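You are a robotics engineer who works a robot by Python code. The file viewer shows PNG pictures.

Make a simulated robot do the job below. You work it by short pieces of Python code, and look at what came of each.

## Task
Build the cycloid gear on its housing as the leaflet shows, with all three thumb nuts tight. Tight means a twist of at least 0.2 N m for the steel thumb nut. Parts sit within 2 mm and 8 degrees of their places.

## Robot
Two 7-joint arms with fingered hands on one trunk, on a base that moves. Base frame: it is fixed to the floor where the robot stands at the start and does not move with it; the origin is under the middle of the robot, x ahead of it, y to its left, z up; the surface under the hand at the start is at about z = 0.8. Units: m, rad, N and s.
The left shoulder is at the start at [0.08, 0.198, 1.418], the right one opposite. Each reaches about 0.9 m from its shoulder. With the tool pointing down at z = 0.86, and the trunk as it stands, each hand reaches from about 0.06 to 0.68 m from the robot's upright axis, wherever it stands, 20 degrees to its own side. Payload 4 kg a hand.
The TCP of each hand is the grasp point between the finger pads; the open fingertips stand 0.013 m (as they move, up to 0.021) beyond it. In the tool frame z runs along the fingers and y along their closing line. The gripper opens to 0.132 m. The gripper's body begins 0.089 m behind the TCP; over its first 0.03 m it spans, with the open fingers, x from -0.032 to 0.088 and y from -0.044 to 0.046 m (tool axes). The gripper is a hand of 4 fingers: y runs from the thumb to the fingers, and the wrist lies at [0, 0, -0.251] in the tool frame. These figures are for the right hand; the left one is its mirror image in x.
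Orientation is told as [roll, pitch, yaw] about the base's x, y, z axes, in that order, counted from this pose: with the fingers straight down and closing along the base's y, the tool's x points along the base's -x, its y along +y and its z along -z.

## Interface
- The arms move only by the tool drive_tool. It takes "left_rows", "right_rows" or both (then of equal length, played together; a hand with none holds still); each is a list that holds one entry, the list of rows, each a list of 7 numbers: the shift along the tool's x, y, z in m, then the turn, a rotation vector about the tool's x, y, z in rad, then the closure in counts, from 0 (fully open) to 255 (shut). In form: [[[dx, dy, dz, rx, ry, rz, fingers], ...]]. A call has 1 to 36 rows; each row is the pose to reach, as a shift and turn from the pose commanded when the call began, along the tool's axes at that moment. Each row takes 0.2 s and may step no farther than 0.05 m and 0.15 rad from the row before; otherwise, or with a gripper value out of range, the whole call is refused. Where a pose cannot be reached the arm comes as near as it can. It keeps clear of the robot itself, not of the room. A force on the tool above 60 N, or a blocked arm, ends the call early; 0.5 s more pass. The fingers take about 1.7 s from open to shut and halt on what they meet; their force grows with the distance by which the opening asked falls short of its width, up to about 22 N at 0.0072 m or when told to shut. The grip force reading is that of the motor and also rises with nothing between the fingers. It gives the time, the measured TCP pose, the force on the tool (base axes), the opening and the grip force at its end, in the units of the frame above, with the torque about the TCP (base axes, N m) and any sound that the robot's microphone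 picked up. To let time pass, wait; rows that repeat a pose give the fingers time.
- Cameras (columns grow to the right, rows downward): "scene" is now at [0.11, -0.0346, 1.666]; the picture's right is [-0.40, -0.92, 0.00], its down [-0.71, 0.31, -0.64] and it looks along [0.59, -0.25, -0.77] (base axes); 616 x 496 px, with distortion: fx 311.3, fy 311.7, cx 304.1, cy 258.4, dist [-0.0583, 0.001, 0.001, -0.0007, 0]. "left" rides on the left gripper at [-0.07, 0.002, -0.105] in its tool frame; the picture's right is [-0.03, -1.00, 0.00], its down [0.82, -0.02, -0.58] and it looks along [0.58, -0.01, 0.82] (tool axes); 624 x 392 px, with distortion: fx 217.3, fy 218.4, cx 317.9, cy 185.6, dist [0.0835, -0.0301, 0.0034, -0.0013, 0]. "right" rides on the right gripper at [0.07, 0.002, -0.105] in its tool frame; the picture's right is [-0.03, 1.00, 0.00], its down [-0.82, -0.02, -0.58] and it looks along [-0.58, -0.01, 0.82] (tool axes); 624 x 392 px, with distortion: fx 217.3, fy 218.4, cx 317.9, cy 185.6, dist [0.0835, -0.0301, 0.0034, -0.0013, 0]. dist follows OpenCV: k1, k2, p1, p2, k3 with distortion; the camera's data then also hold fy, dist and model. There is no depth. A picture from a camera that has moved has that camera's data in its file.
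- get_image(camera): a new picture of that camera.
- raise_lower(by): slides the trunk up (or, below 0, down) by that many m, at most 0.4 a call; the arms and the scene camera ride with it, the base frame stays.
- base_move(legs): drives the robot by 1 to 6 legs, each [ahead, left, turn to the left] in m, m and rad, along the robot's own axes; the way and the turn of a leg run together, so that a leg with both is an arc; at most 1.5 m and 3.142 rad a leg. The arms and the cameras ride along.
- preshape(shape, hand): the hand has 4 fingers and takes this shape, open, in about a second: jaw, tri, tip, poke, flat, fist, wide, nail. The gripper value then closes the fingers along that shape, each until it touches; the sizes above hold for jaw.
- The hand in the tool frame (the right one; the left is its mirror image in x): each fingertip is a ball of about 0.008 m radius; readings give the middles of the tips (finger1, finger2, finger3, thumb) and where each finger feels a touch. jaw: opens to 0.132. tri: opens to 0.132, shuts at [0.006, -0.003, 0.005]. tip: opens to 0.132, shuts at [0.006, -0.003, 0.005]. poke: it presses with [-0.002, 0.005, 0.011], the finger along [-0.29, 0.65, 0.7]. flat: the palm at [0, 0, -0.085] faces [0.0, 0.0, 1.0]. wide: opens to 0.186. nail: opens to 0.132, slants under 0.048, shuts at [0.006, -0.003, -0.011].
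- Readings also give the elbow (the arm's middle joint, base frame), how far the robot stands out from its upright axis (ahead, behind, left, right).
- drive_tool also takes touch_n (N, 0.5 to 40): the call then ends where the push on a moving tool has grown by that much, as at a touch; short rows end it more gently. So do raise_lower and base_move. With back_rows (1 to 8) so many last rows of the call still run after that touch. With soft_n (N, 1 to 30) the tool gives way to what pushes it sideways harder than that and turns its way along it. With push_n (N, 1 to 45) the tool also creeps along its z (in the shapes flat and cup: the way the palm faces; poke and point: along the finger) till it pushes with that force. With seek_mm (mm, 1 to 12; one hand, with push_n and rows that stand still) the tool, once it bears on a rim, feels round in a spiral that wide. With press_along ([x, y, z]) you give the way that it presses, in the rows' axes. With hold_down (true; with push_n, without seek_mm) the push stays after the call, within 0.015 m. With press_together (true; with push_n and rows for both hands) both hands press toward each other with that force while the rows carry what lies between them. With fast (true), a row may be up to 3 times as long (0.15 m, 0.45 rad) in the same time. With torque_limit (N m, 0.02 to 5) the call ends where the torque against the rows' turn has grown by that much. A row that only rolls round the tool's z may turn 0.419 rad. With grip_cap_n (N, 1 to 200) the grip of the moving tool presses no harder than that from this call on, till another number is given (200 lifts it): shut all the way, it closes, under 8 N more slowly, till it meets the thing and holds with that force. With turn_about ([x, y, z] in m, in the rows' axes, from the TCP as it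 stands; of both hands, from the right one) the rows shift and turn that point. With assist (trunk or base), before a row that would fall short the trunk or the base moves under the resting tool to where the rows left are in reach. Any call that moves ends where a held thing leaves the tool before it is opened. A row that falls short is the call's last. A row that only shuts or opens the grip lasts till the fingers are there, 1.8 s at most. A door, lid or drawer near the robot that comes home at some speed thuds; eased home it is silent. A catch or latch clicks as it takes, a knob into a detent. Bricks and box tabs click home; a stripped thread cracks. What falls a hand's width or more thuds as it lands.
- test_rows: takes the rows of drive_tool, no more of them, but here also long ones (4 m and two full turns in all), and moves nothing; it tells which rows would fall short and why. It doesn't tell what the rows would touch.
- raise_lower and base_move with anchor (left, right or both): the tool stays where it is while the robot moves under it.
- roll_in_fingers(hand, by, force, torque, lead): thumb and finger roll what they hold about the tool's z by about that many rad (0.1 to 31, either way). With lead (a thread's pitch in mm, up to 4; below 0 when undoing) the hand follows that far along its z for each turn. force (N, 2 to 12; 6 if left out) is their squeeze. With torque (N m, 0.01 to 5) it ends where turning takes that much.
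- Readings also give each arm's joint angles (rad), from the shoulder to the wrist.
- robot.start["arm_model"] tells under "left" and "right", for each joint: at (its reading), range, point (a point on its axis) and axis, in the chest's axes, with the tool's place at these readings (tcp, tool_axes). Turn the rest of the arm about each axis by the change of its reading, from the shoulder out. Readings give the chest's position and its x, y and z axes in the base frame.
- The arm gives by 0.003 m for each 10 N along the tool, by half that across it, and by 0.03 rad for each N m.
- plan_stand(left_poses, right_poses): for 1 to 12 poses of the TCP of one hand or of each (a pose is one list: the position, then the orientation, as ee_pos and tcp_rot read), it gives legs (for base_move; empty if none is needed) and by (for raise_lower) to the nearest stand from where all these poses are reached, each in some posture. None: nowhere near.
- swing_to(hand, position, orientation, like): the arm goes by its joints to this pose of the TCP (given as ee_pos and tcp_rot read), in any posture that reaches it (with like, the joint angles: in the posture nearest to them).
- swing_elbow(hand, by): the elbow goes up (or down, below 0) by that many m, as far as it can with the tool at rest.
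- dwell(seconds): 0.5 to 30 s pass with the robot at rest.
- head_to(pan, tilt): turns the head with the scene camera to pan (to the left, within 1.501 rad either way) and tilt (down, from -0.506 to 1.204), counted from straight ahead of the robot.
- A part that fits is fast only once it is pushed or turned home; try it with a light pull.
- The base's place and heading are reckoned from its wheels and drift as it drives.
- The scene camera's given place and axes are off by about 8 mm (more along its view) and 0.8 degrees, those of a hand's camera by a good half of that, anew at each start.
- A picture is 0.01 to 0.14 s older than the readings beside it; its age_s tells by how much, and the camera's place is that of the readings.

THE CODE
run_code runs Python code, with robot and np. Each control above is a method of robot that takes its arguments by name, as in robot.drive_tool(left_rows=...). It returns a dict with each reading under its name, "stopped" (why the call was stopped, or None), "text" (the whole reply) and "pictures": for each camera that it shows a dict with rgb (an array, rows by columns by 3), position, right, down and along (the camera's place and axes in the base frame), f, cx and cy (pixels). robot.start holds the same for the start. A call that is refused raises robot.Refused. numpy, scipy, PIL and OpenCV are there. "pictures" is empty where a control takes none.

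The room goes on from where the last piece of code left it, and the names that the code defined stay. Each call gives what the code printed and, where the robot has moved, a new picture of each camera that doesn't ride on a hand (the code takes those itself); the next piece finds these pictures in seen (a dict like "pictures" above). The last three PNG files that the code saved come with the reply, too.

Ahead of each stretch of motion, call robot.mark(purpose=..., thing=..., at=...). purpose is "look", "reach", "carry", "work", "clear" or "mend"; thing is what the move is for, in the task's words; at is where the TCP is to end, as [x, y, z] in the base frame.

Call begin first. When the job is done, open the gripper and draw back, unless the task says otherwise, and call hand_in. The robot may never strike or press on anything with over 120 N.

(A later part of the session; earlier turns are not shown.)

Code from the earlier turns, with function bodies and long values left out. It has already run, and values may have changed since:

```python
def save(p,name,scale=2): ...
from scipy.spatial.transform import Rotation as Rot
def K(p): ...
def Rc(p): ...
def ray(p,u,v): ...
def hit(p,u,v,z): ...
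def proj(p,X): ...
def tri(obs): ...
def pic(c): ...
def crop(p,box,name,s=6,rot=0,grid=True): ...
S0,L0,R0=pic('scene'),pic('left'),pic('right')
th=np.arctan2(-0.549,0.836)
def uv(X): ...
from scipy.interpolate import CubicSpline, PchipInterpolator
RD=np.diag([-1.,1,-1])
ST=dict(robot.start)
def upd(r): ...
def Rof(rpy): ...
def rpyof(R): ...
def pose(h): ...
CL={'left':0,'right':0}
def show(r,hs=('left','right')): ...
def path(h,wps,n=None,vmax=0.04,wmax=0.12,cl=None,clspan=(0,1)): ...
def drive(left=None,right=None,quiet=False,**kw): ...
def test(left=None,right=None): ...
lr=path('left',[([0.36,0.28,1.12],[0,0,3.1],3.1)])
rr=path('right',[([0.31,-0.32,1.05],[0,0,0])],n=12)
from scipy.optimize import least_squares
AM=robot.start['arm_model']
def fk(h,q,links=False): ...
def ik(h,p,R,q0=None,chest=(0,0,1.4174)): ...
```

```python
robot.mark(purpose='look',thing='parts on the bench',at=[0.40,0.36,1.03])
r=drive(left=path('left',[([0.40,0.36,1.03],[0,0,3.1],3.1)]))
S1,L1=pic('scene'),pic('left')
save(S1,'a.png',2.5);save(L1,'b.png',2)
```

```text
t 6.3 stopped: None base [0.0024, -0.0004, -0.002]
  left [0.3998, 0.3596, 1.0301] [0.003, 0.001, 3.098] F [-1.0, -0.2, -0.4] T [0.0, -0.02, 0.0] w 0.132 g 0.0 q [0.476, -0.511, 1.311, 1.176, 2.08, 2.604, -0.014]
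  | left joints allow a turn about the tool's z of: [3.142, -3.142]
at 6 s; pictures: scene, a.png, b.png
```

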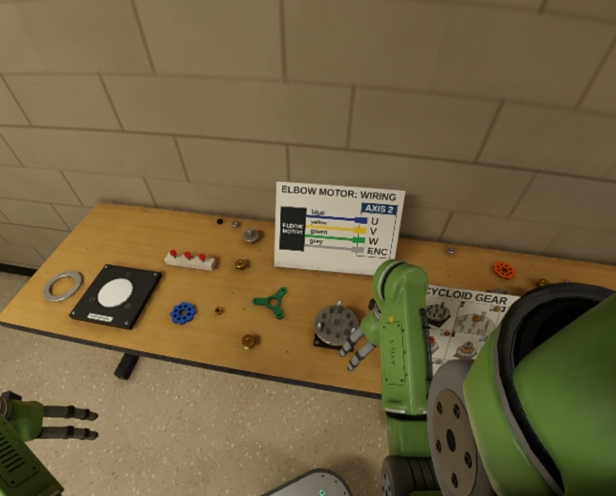

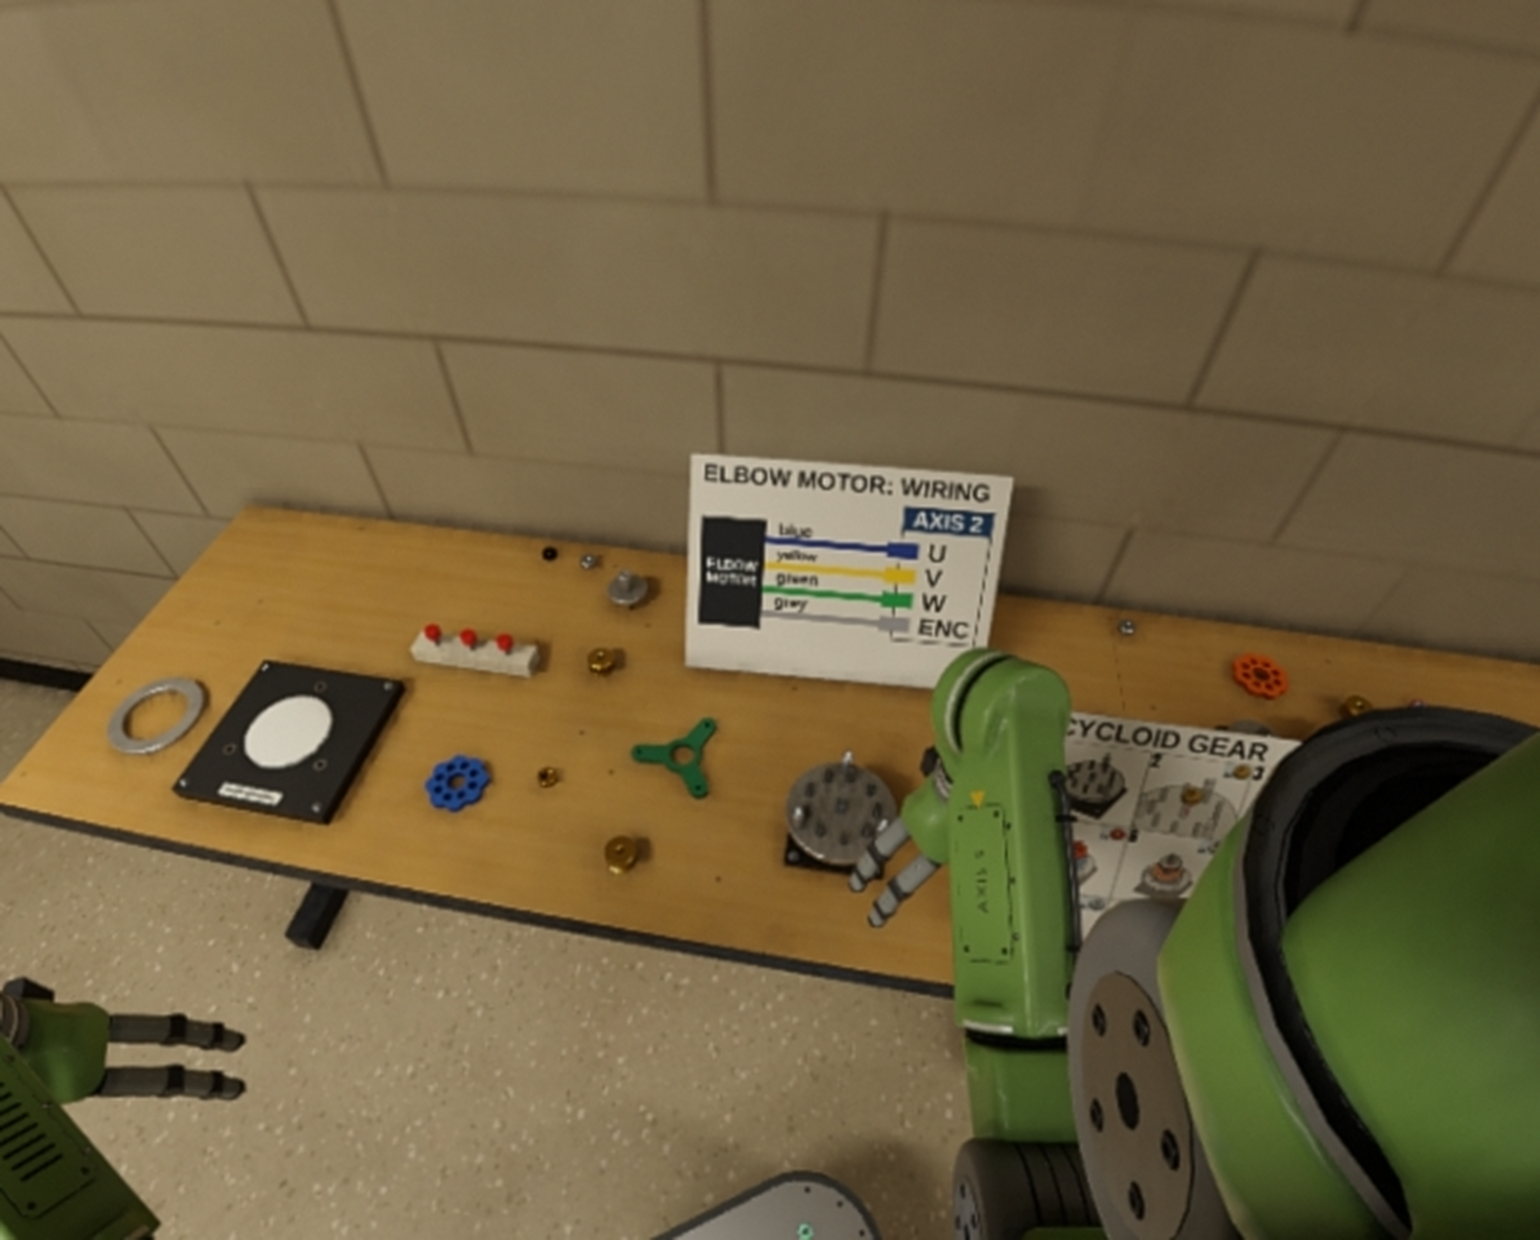

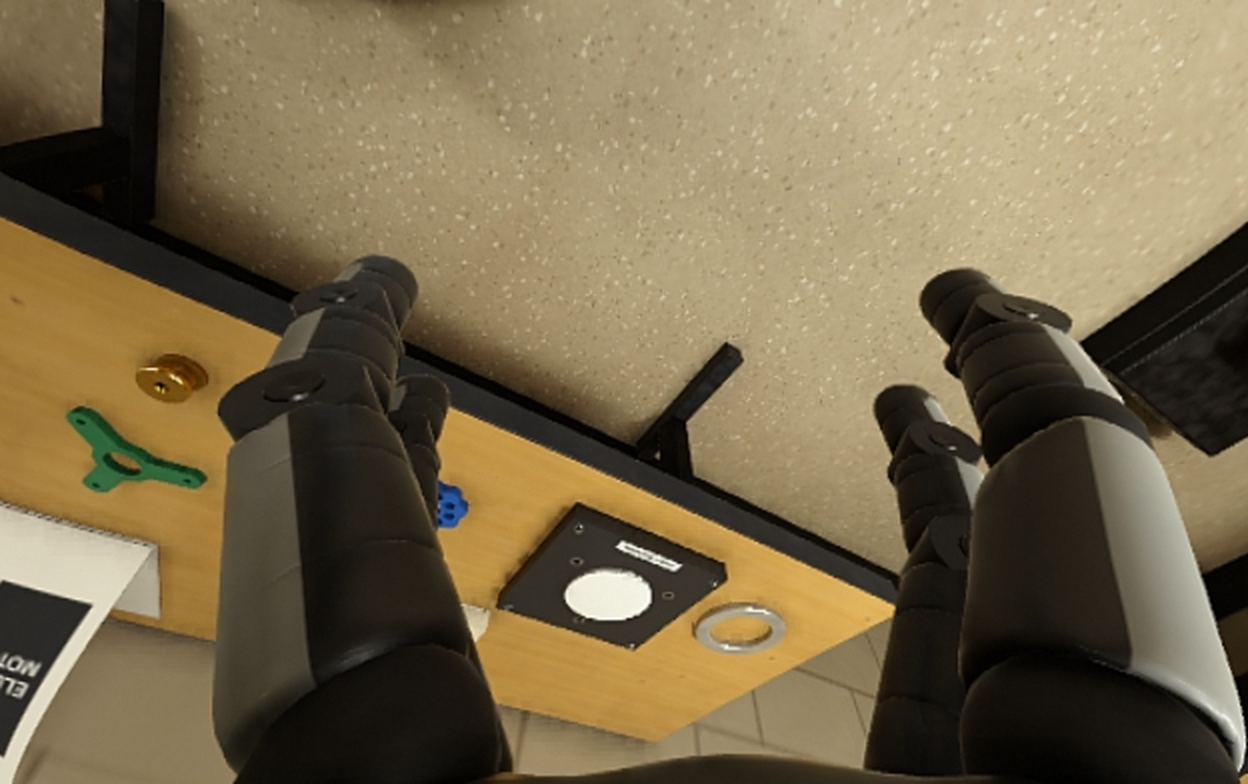

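```python
for n,(u,v) in dict(f1=(155,222),f1b=(163,0),f2=(740,355),f2b=(690,470)).items(): print(n,uv(hit(L1,u/2,v/2,0.03)))
print(uv(hit(S1,305/2.5,940/2.5,0.03)))
robot.mark(purpose='look',thing='leaflet',at=[0.06,-0.45,0.986])
r=upd(robot.base_move(legs=[[-0.03,-0.03,-0.58]]));show(r)
S2,R2,L2=pic('scene'),pic('right'),pic('left')
crop(R2,(0,0,624,392),'a.png',2,180,False);crop(L2,(0,0,624,392),'b.png',2,180,False)
```

```text
f1 [ 0.9876 -0.3078  0.03  ]
f1b [ 0.4938 -0.3081  0.03  ]
f2 [0.5231 1.1353 0.03  ]
f2b [1.0111 1.3079 0.03  ]
[0.4864 1.0886 0.03  ]
t 8.5 stopped: None base [-0.0402, -0.0193, -0.563]
  left [0.4945, 0.0695, 1.0334] [0.004, 0.003, 2.534] F [0.2, -0.7, -0.6] T [0.01, 0.02, 0.01] w 0.132 g 0.1 q [0.476, -0.518, 1.326, 1.171, 2.072, 2.615, -0.021]
  right [0.0727, -0.4666, 0.9891] [0.0, 0.001, -0.566] F [0.7, -1.0, -0.7] T [0.02, 0.03, -0.01] w 0.1318 g 0.1 q [0.45, -0.714, 1.061, 1.607, 2.112, 2.557, 0.093]
at 8 s; pictures: scene, a.png, b.png
```

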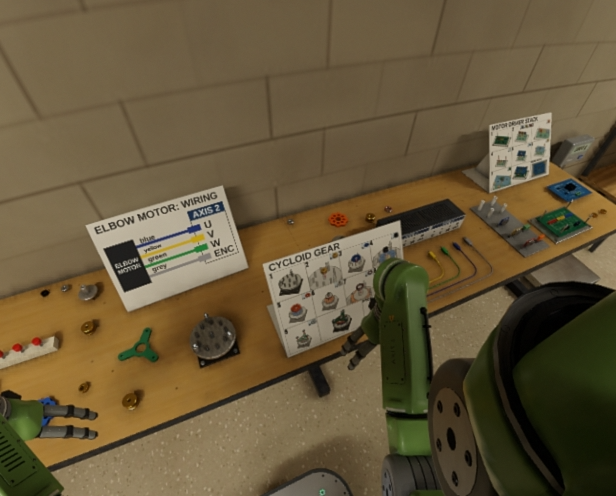

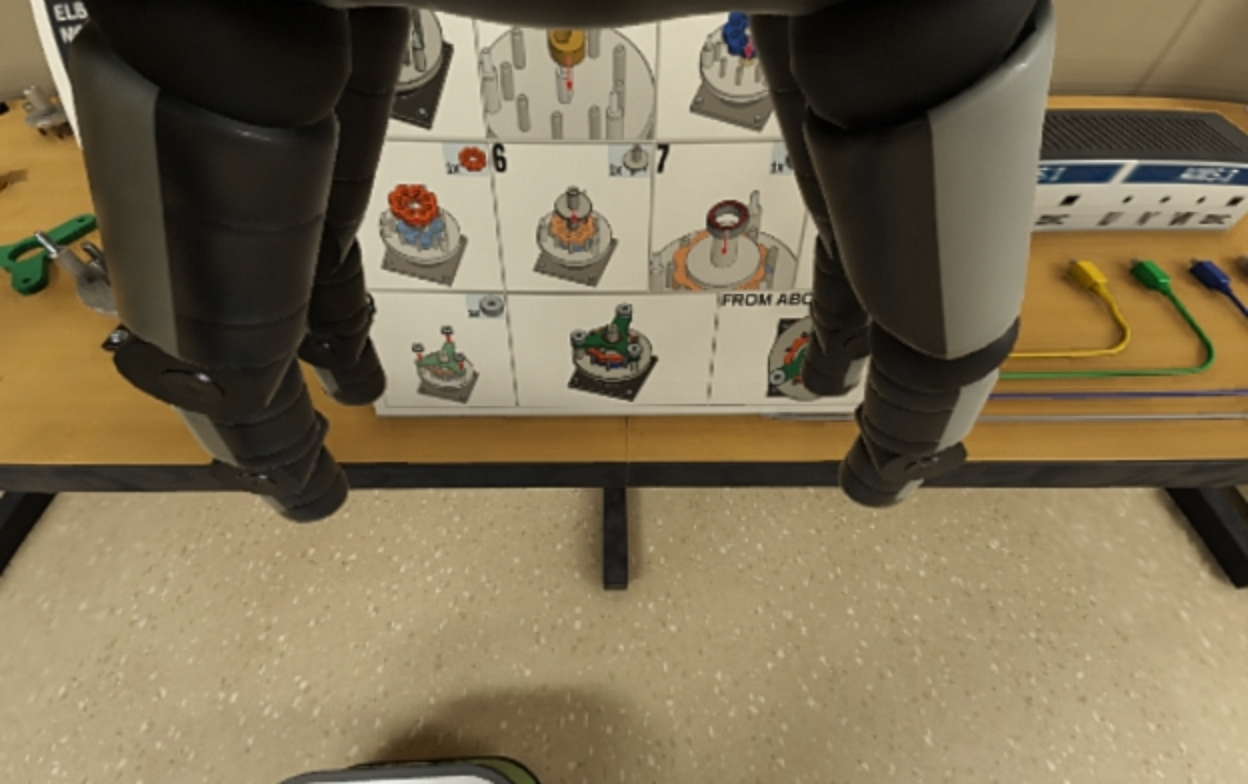

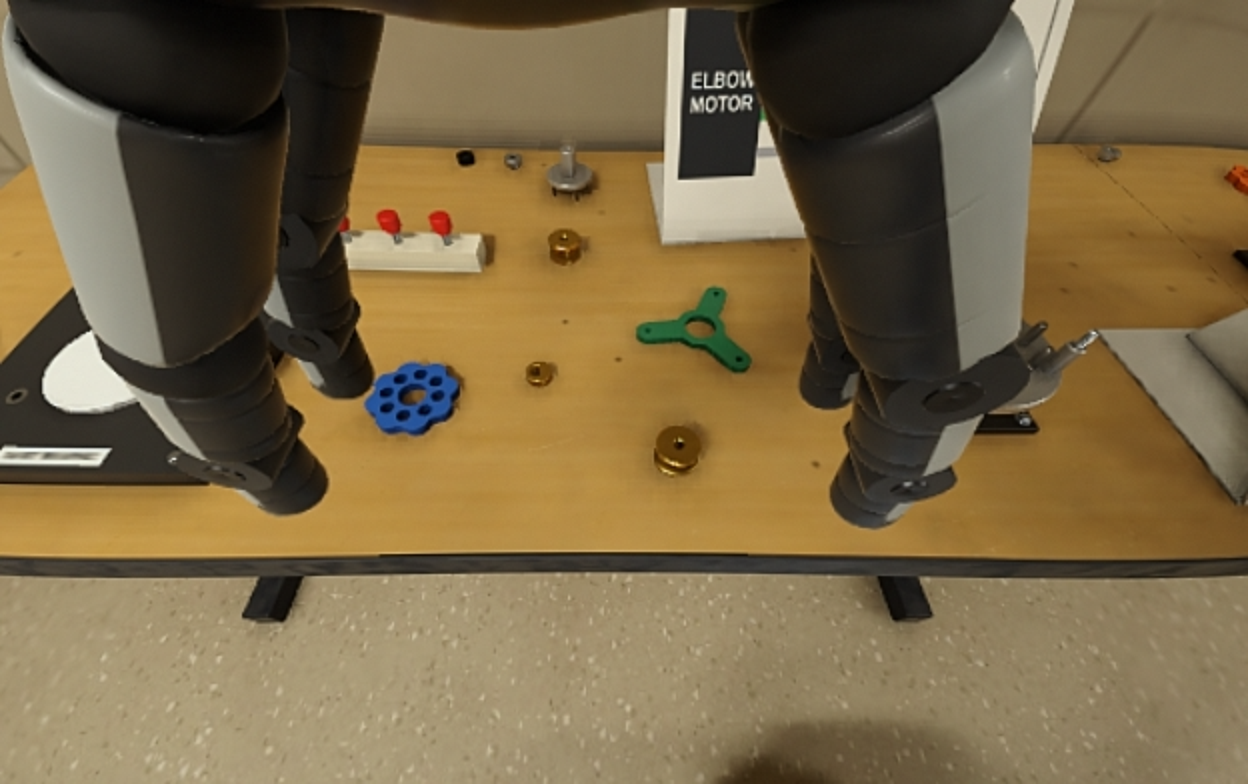

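```python
def multi(c,n=6):
    ps=[pic(c) for _ in range(n)]
    p=dict(ps[-1]);p['rgb']=np.mean([q['rgb'].astype(float) for q in ps],axis=0).round().astype(np.uint8);return p
S2,R2,L2=multi('scene'),multi('right'),multi('left')
crop(S2,(255,195,425,365),'a.png',8)
crop(R2,(200,175,460,392),'b.png',6,180,False)
crop(L2,(230,140,460,330),'c.png',6,180,False)
```

```text
at 8 s; pictures: a.png, b.png, c.png
```

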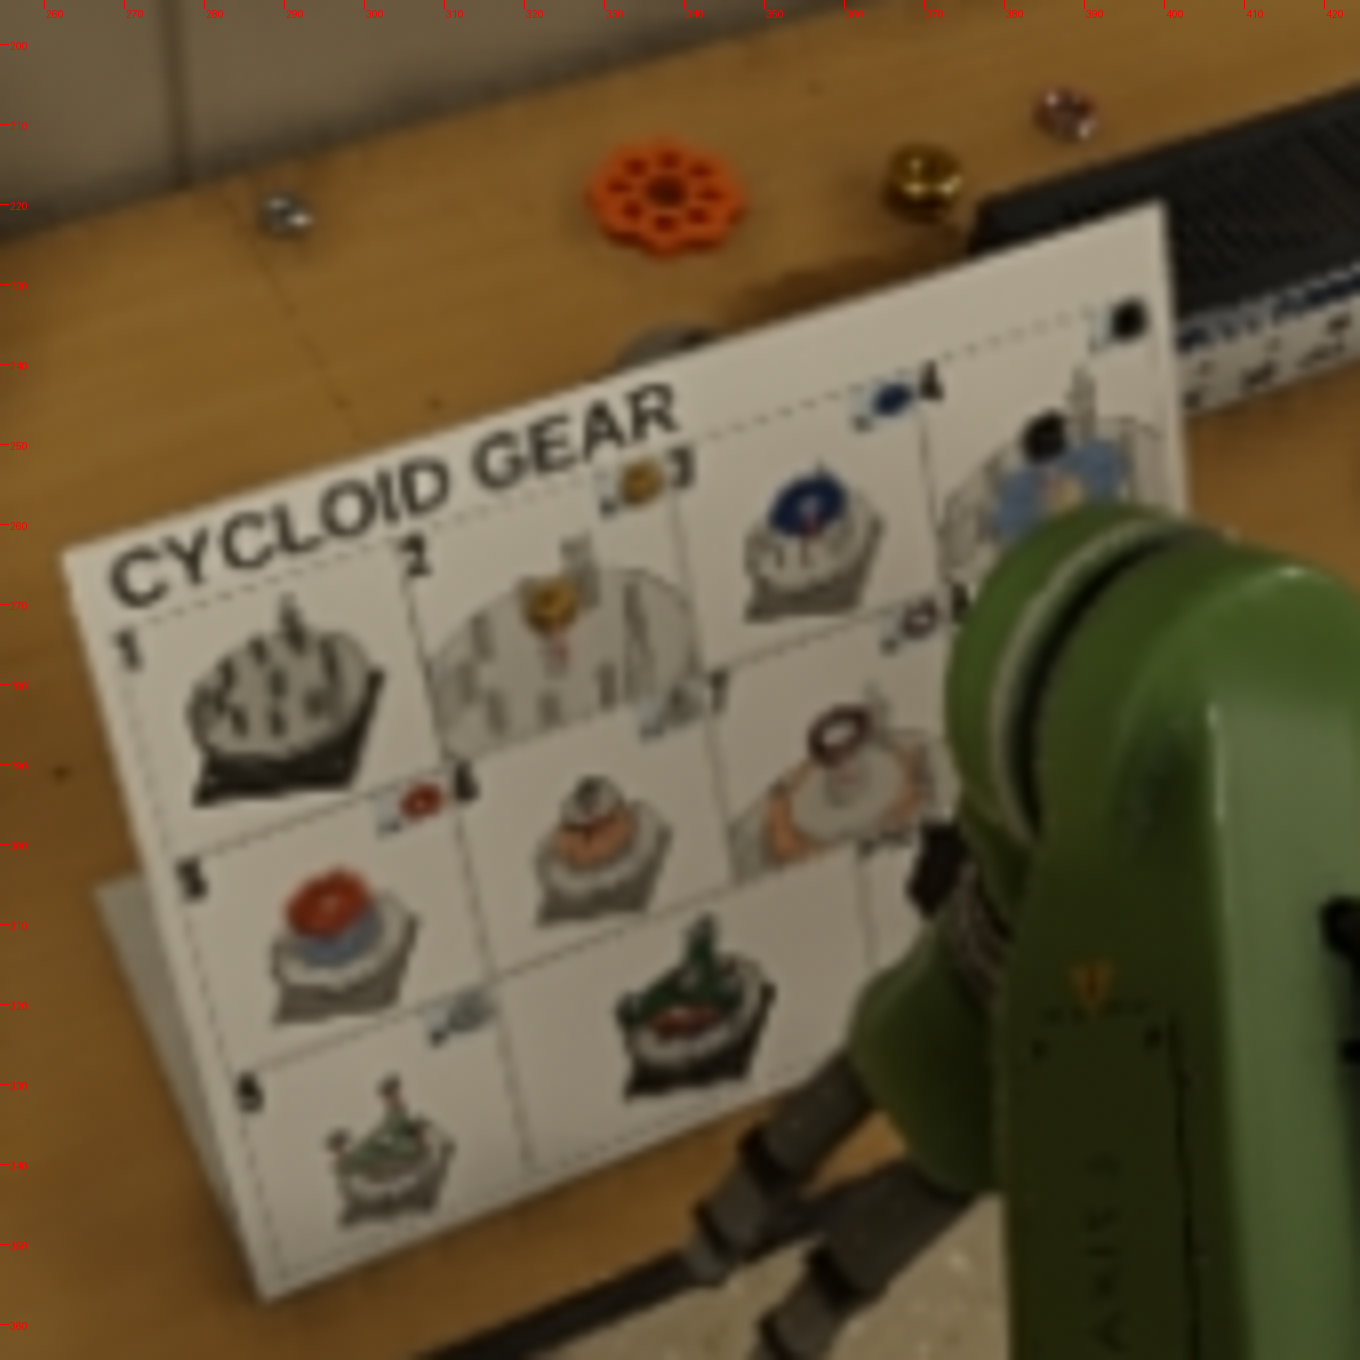

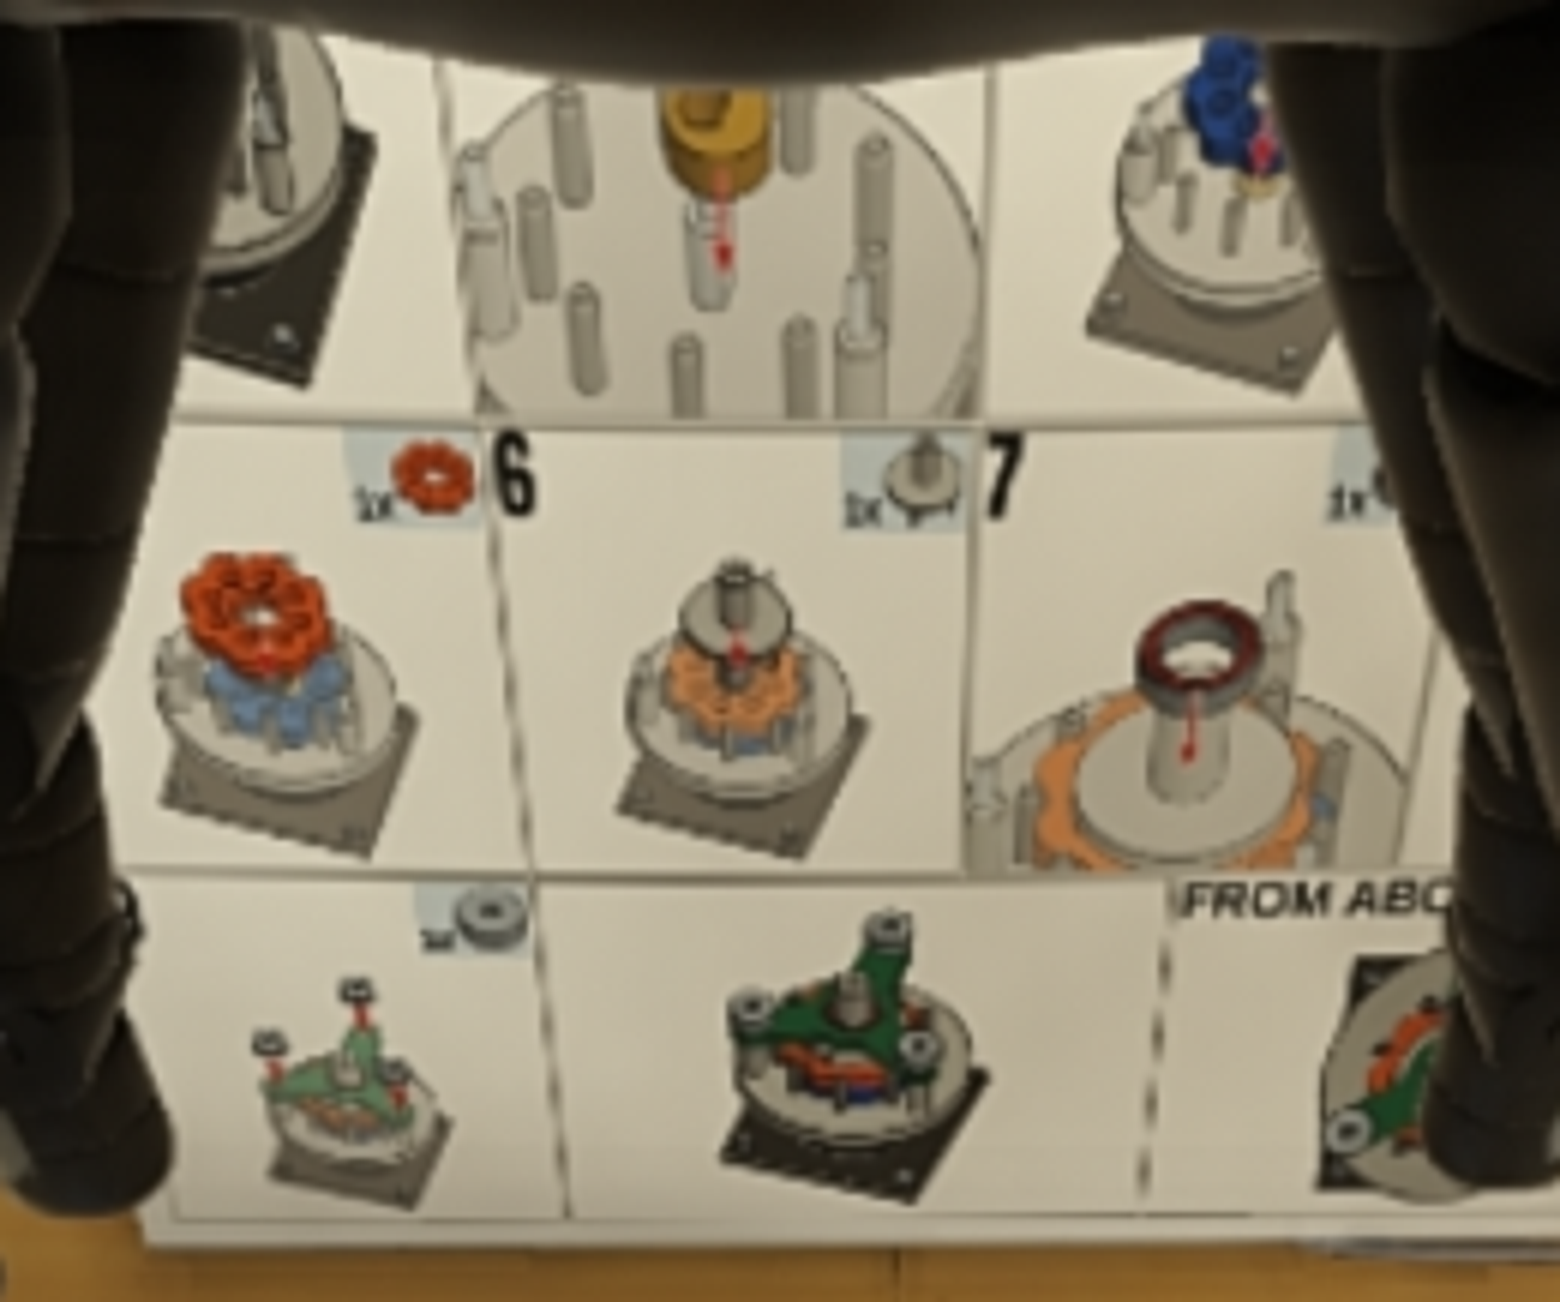

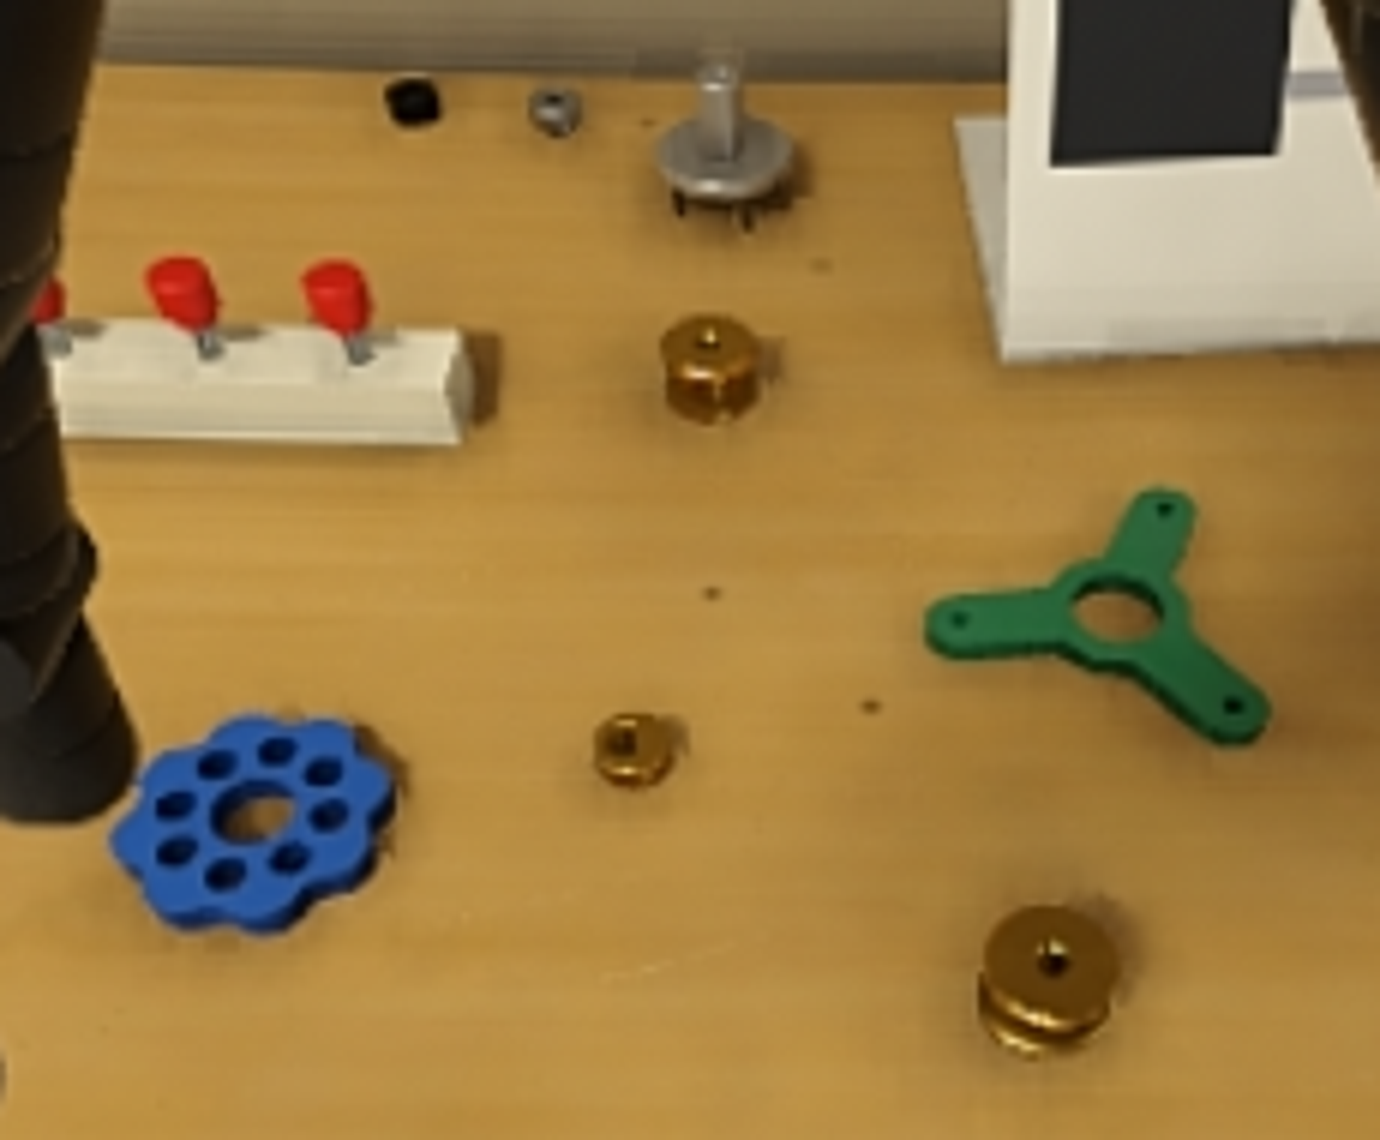

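```python
th=-0.563
pts={}
for n,(a,b) in dict(A=((379.2,321.2),(309.9,290.8)),B=((296.2,320.7),(342.3,278.5)),C=((370.8,246.2),(316.6,316.4)),BL=((435.3,183.5),(287.4,357.4))).items():
    X,e=tri([(R2,*a),(S2,*b)]);pts[n]=X;print(n,uv(X),e)
P=np.array(list(pts.values()));c=P.mean(0);nrm=np.linalg.svd(P-c)[2][2];nrm*=np.sign(nrm[2]);print(uv(nrm))
def hitpl(p,u,v):
    d=ray(p,u,v);o=p['position'];return o+d*((c-o)@nrm)/(d@nrm)
for n,(x,y) in dict(TL=(62,552),TR=(1165,200),p2=(550,610),p4=(1045,440)).items(): print(n,uv(hitpl(S2,255+x/8-.5,195+y/8-.5)))
print('above',uv(hitpl(R2,460-1480/6,392-1070/6)))
for n,(x,y) in dict(nut=(285,215),orange=(667,195),brass=(925,180),bearing=(1067,115),grey=(670,340),box=(990,205)).items(): print(n,uv(hit(S2,255+x/8-.5,195+y/8-.5,0.808)))
for n,(x,y) in dict(black=(413,102),nut=(555,110),flange=(725,190),ecc=(635,750),blue=(255,815),cover=(1117,610),signFL=(1003,362),signBL=(955,120)).items(): print(n,uv(hit(L2,460-x/6-.5,330-y/6-.5,0.808)))
print(uv([*ST['robot x, y, heading']]),uv(ST['right_ee_pos']),uv(ST['left_ee_pos']))
```

```text
A [ 0.5268 -0.282   0.9628] [array([ 3.3, -3.2]), array([ 1.1, -1.6])]
B [ 0.5254 -0.3829  0.9636] [array([ 3. , -1.8]), array([ 1.1, -0.9])]
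C [ 0.4825 -0.2828  0.8899] [array([ 1.8, -2.2]), array([ 0.6, -1.3])]
BL [ 0.4388 -0.1697  0.8022] [array([ 1.4, -2.8]), array([ 0. , -1.7])]
[-0.8666  0.0259  0.4984]
TL [ 0.5874 -0.1708  1.0625]
TR [ 0.5786 -0.5854  1.0688]
p2 [ 0.5465 -0.3272  0.9996]
p4 [ 0.5424 -0.5259  1.0027]
above [ 0.455 -0.512  0.85 ]
nut [ 0.9551 -0.3864  0.808 ]
orange [ 0.8911 -0.571   0.808 ]
brass [ 0.8485 -0.6987  0.808 ]
bearing [ 0.8622 -0.7951  0.808 ]
grey [ 0.7998 -0.5248  0.808 ]
box [ 0.8193 -0.7196  0.808 ]
black [1.0102 0.526  0.808 ]
nut [1.0041 0.4553 0.808 ]
flange [0.9319 0.3688 0.808 ]
ecc [0.592  0.3878 0.808 ]
blue [0.5668 0.5038 0.808 ]
cover [0.6535 0.2206 0.808 ]
signFL [0.7988 0.2489 0.808 ]
signBL [0.9935 0.2566 0.808 ]
[-0.0237 -0.0378 -0.563 ] [ 0.3105 -0.3558  0.9891] [0.3811 0.3227 1.0334]
at 8 s; pictures: none, as the robot has not moved
```

```python
def xy(u,v,z): return np.array([u*np.cos(th)-v*np.sin(th),u*np.sin(th)+v*np.cos(th),z])
tg=xy(0.48,-0.345,1.005)
rows=path('right',[(tg,[0,-0.436,th])],vmax=0.03)
test(None,rows)
```

```text
every row is in reach
right fingertips at the last pose, as now bent (base frame): [[0.247, -0.477, 0.994], [0.275, -0.494, 1.009], [0.196, -0.619, 1.009], [0.168, -0.602, 0.994]]
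at 8 s; pictures: scene
```

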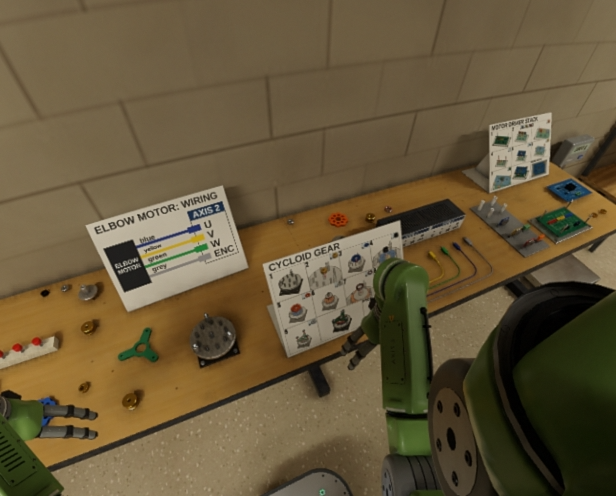

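```python
robot.mark(purpose='look',thing='leaflet',at=list(tg))
r=drive(right=rows)
R3=multi('right')
crop(R3,(0,0,624,392),'a.png',2,180,False)
crop(R3,(225,150,425,320),'b.png',8,180,False)
```

```text
t 11.0 stopped: None base [-0.0402, -0.0194, -0.561]
  right [0.2202, -0.5473, 1.0053] [0.002, -0.437, -0.567] F [-0.7, 0.1, -0.7] T [-0.02, 0.02, -0.01] w 0.1318 g 0.0 q [0.339, -0.304, 0.656, 1.689, 2.63, 1.988, 0.613]
  | right joints allow a turn about the tool's z of: [2.443, -3.665]
at 11 s; pictures: scene, a.png, b.png
```

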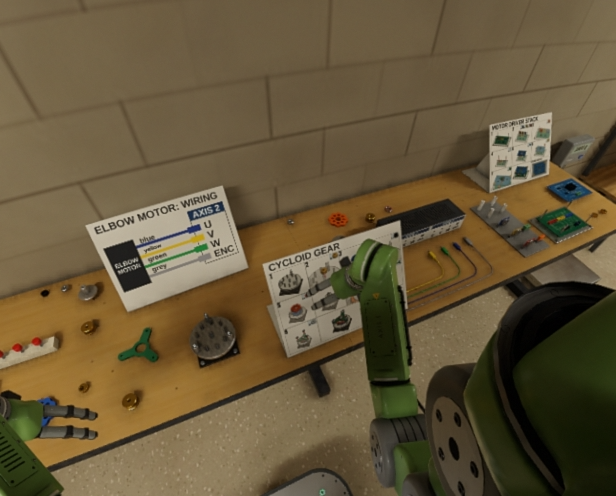

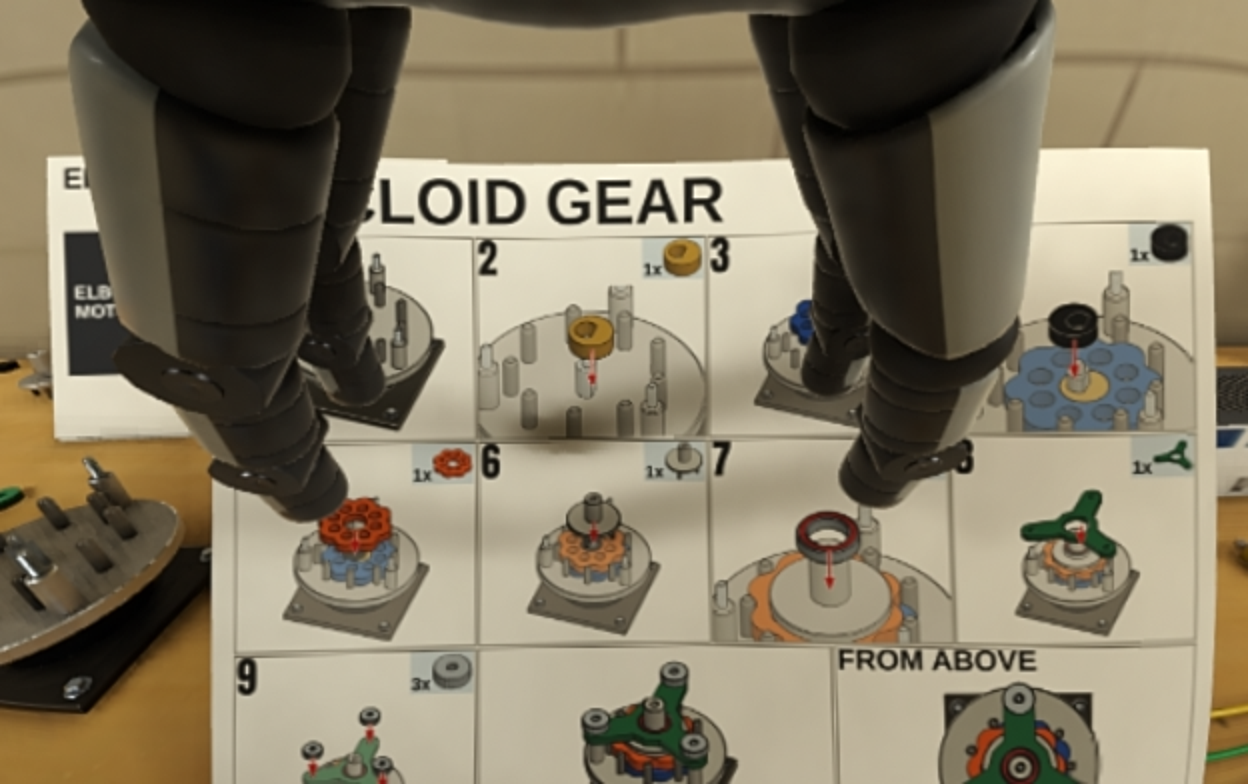

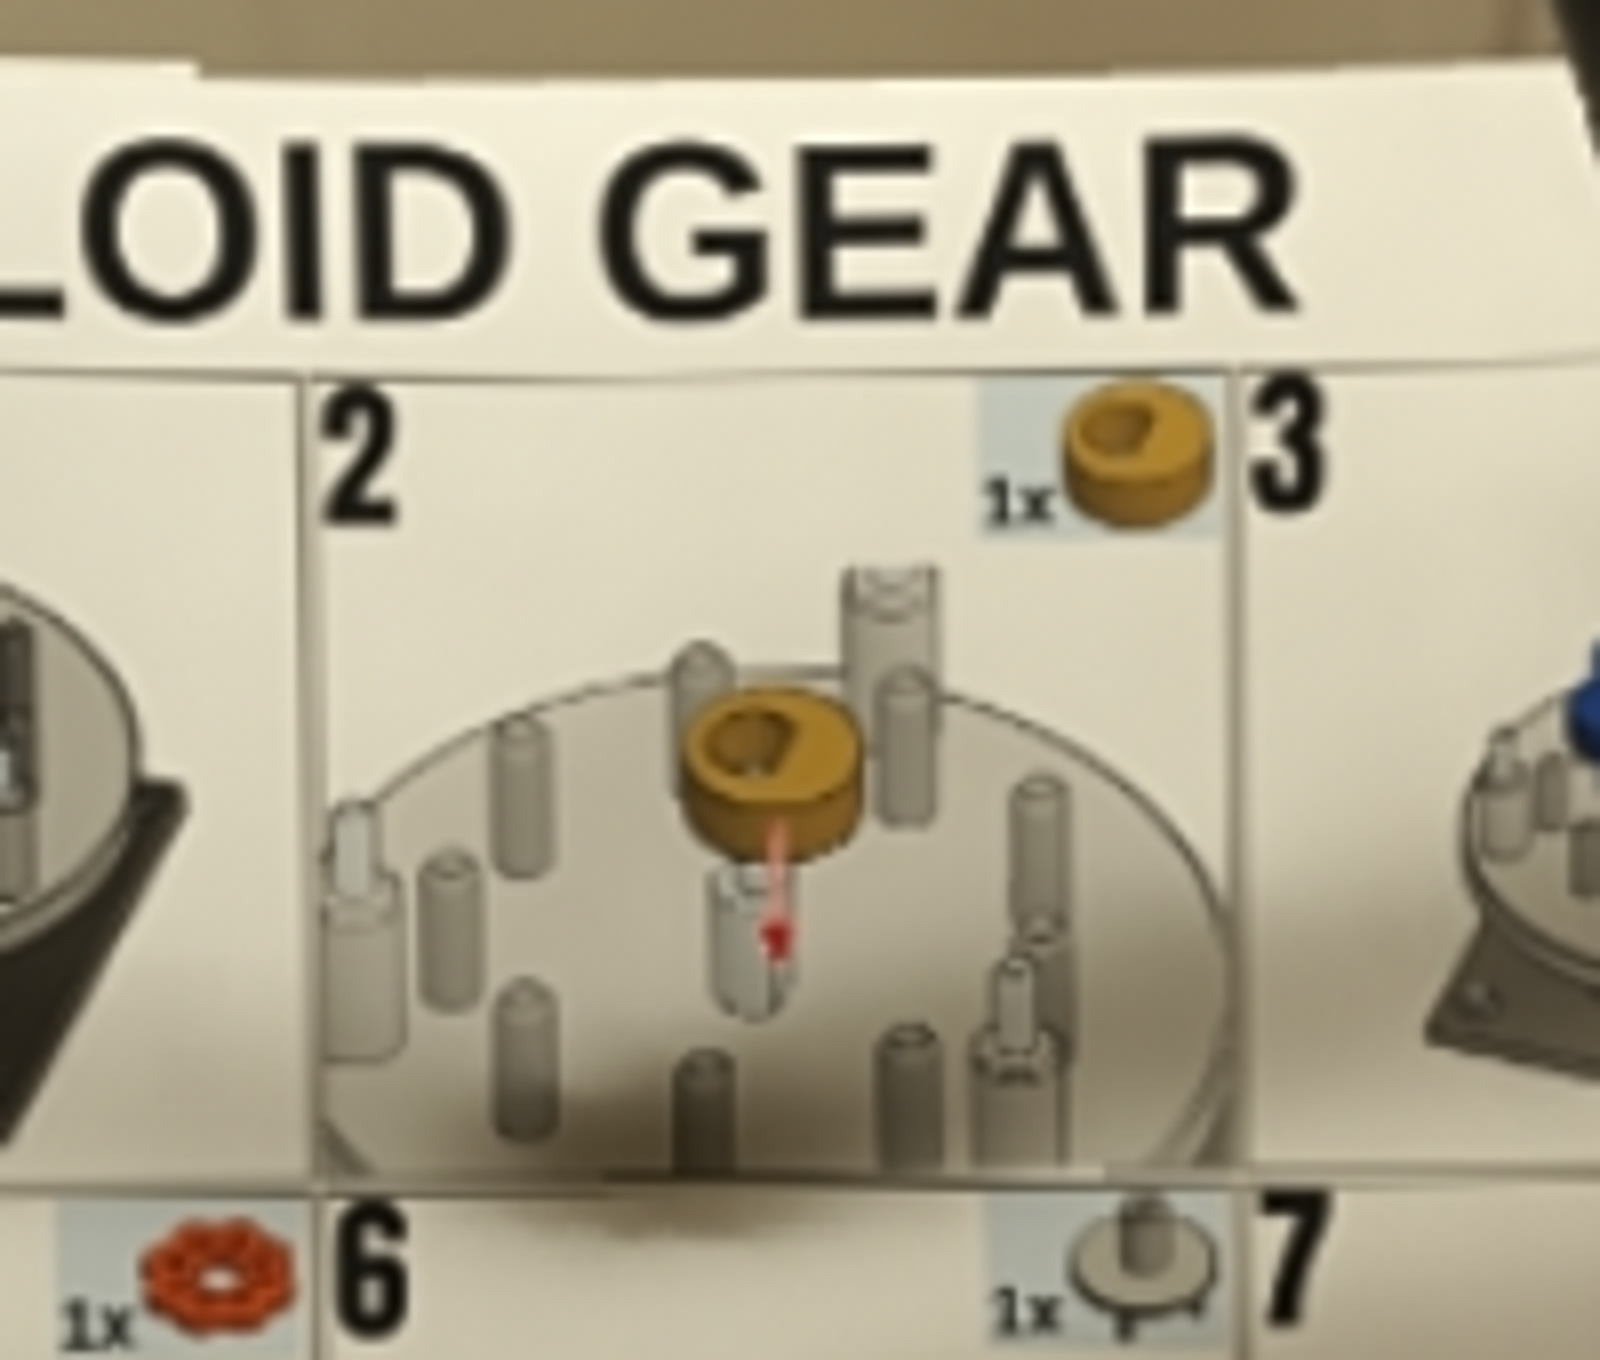

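```python
R3=multi('right',12)
crop(R3,(15,165,145,290),'a.png',10,180,False)
crop(R3,(15,0,215,180),'b.png',8,180,False)
crop(R3,(190,0,400,180),'c.png',7,180,False)
```

```text
at 11 s; pictures: a.png, b.png, c.png
```

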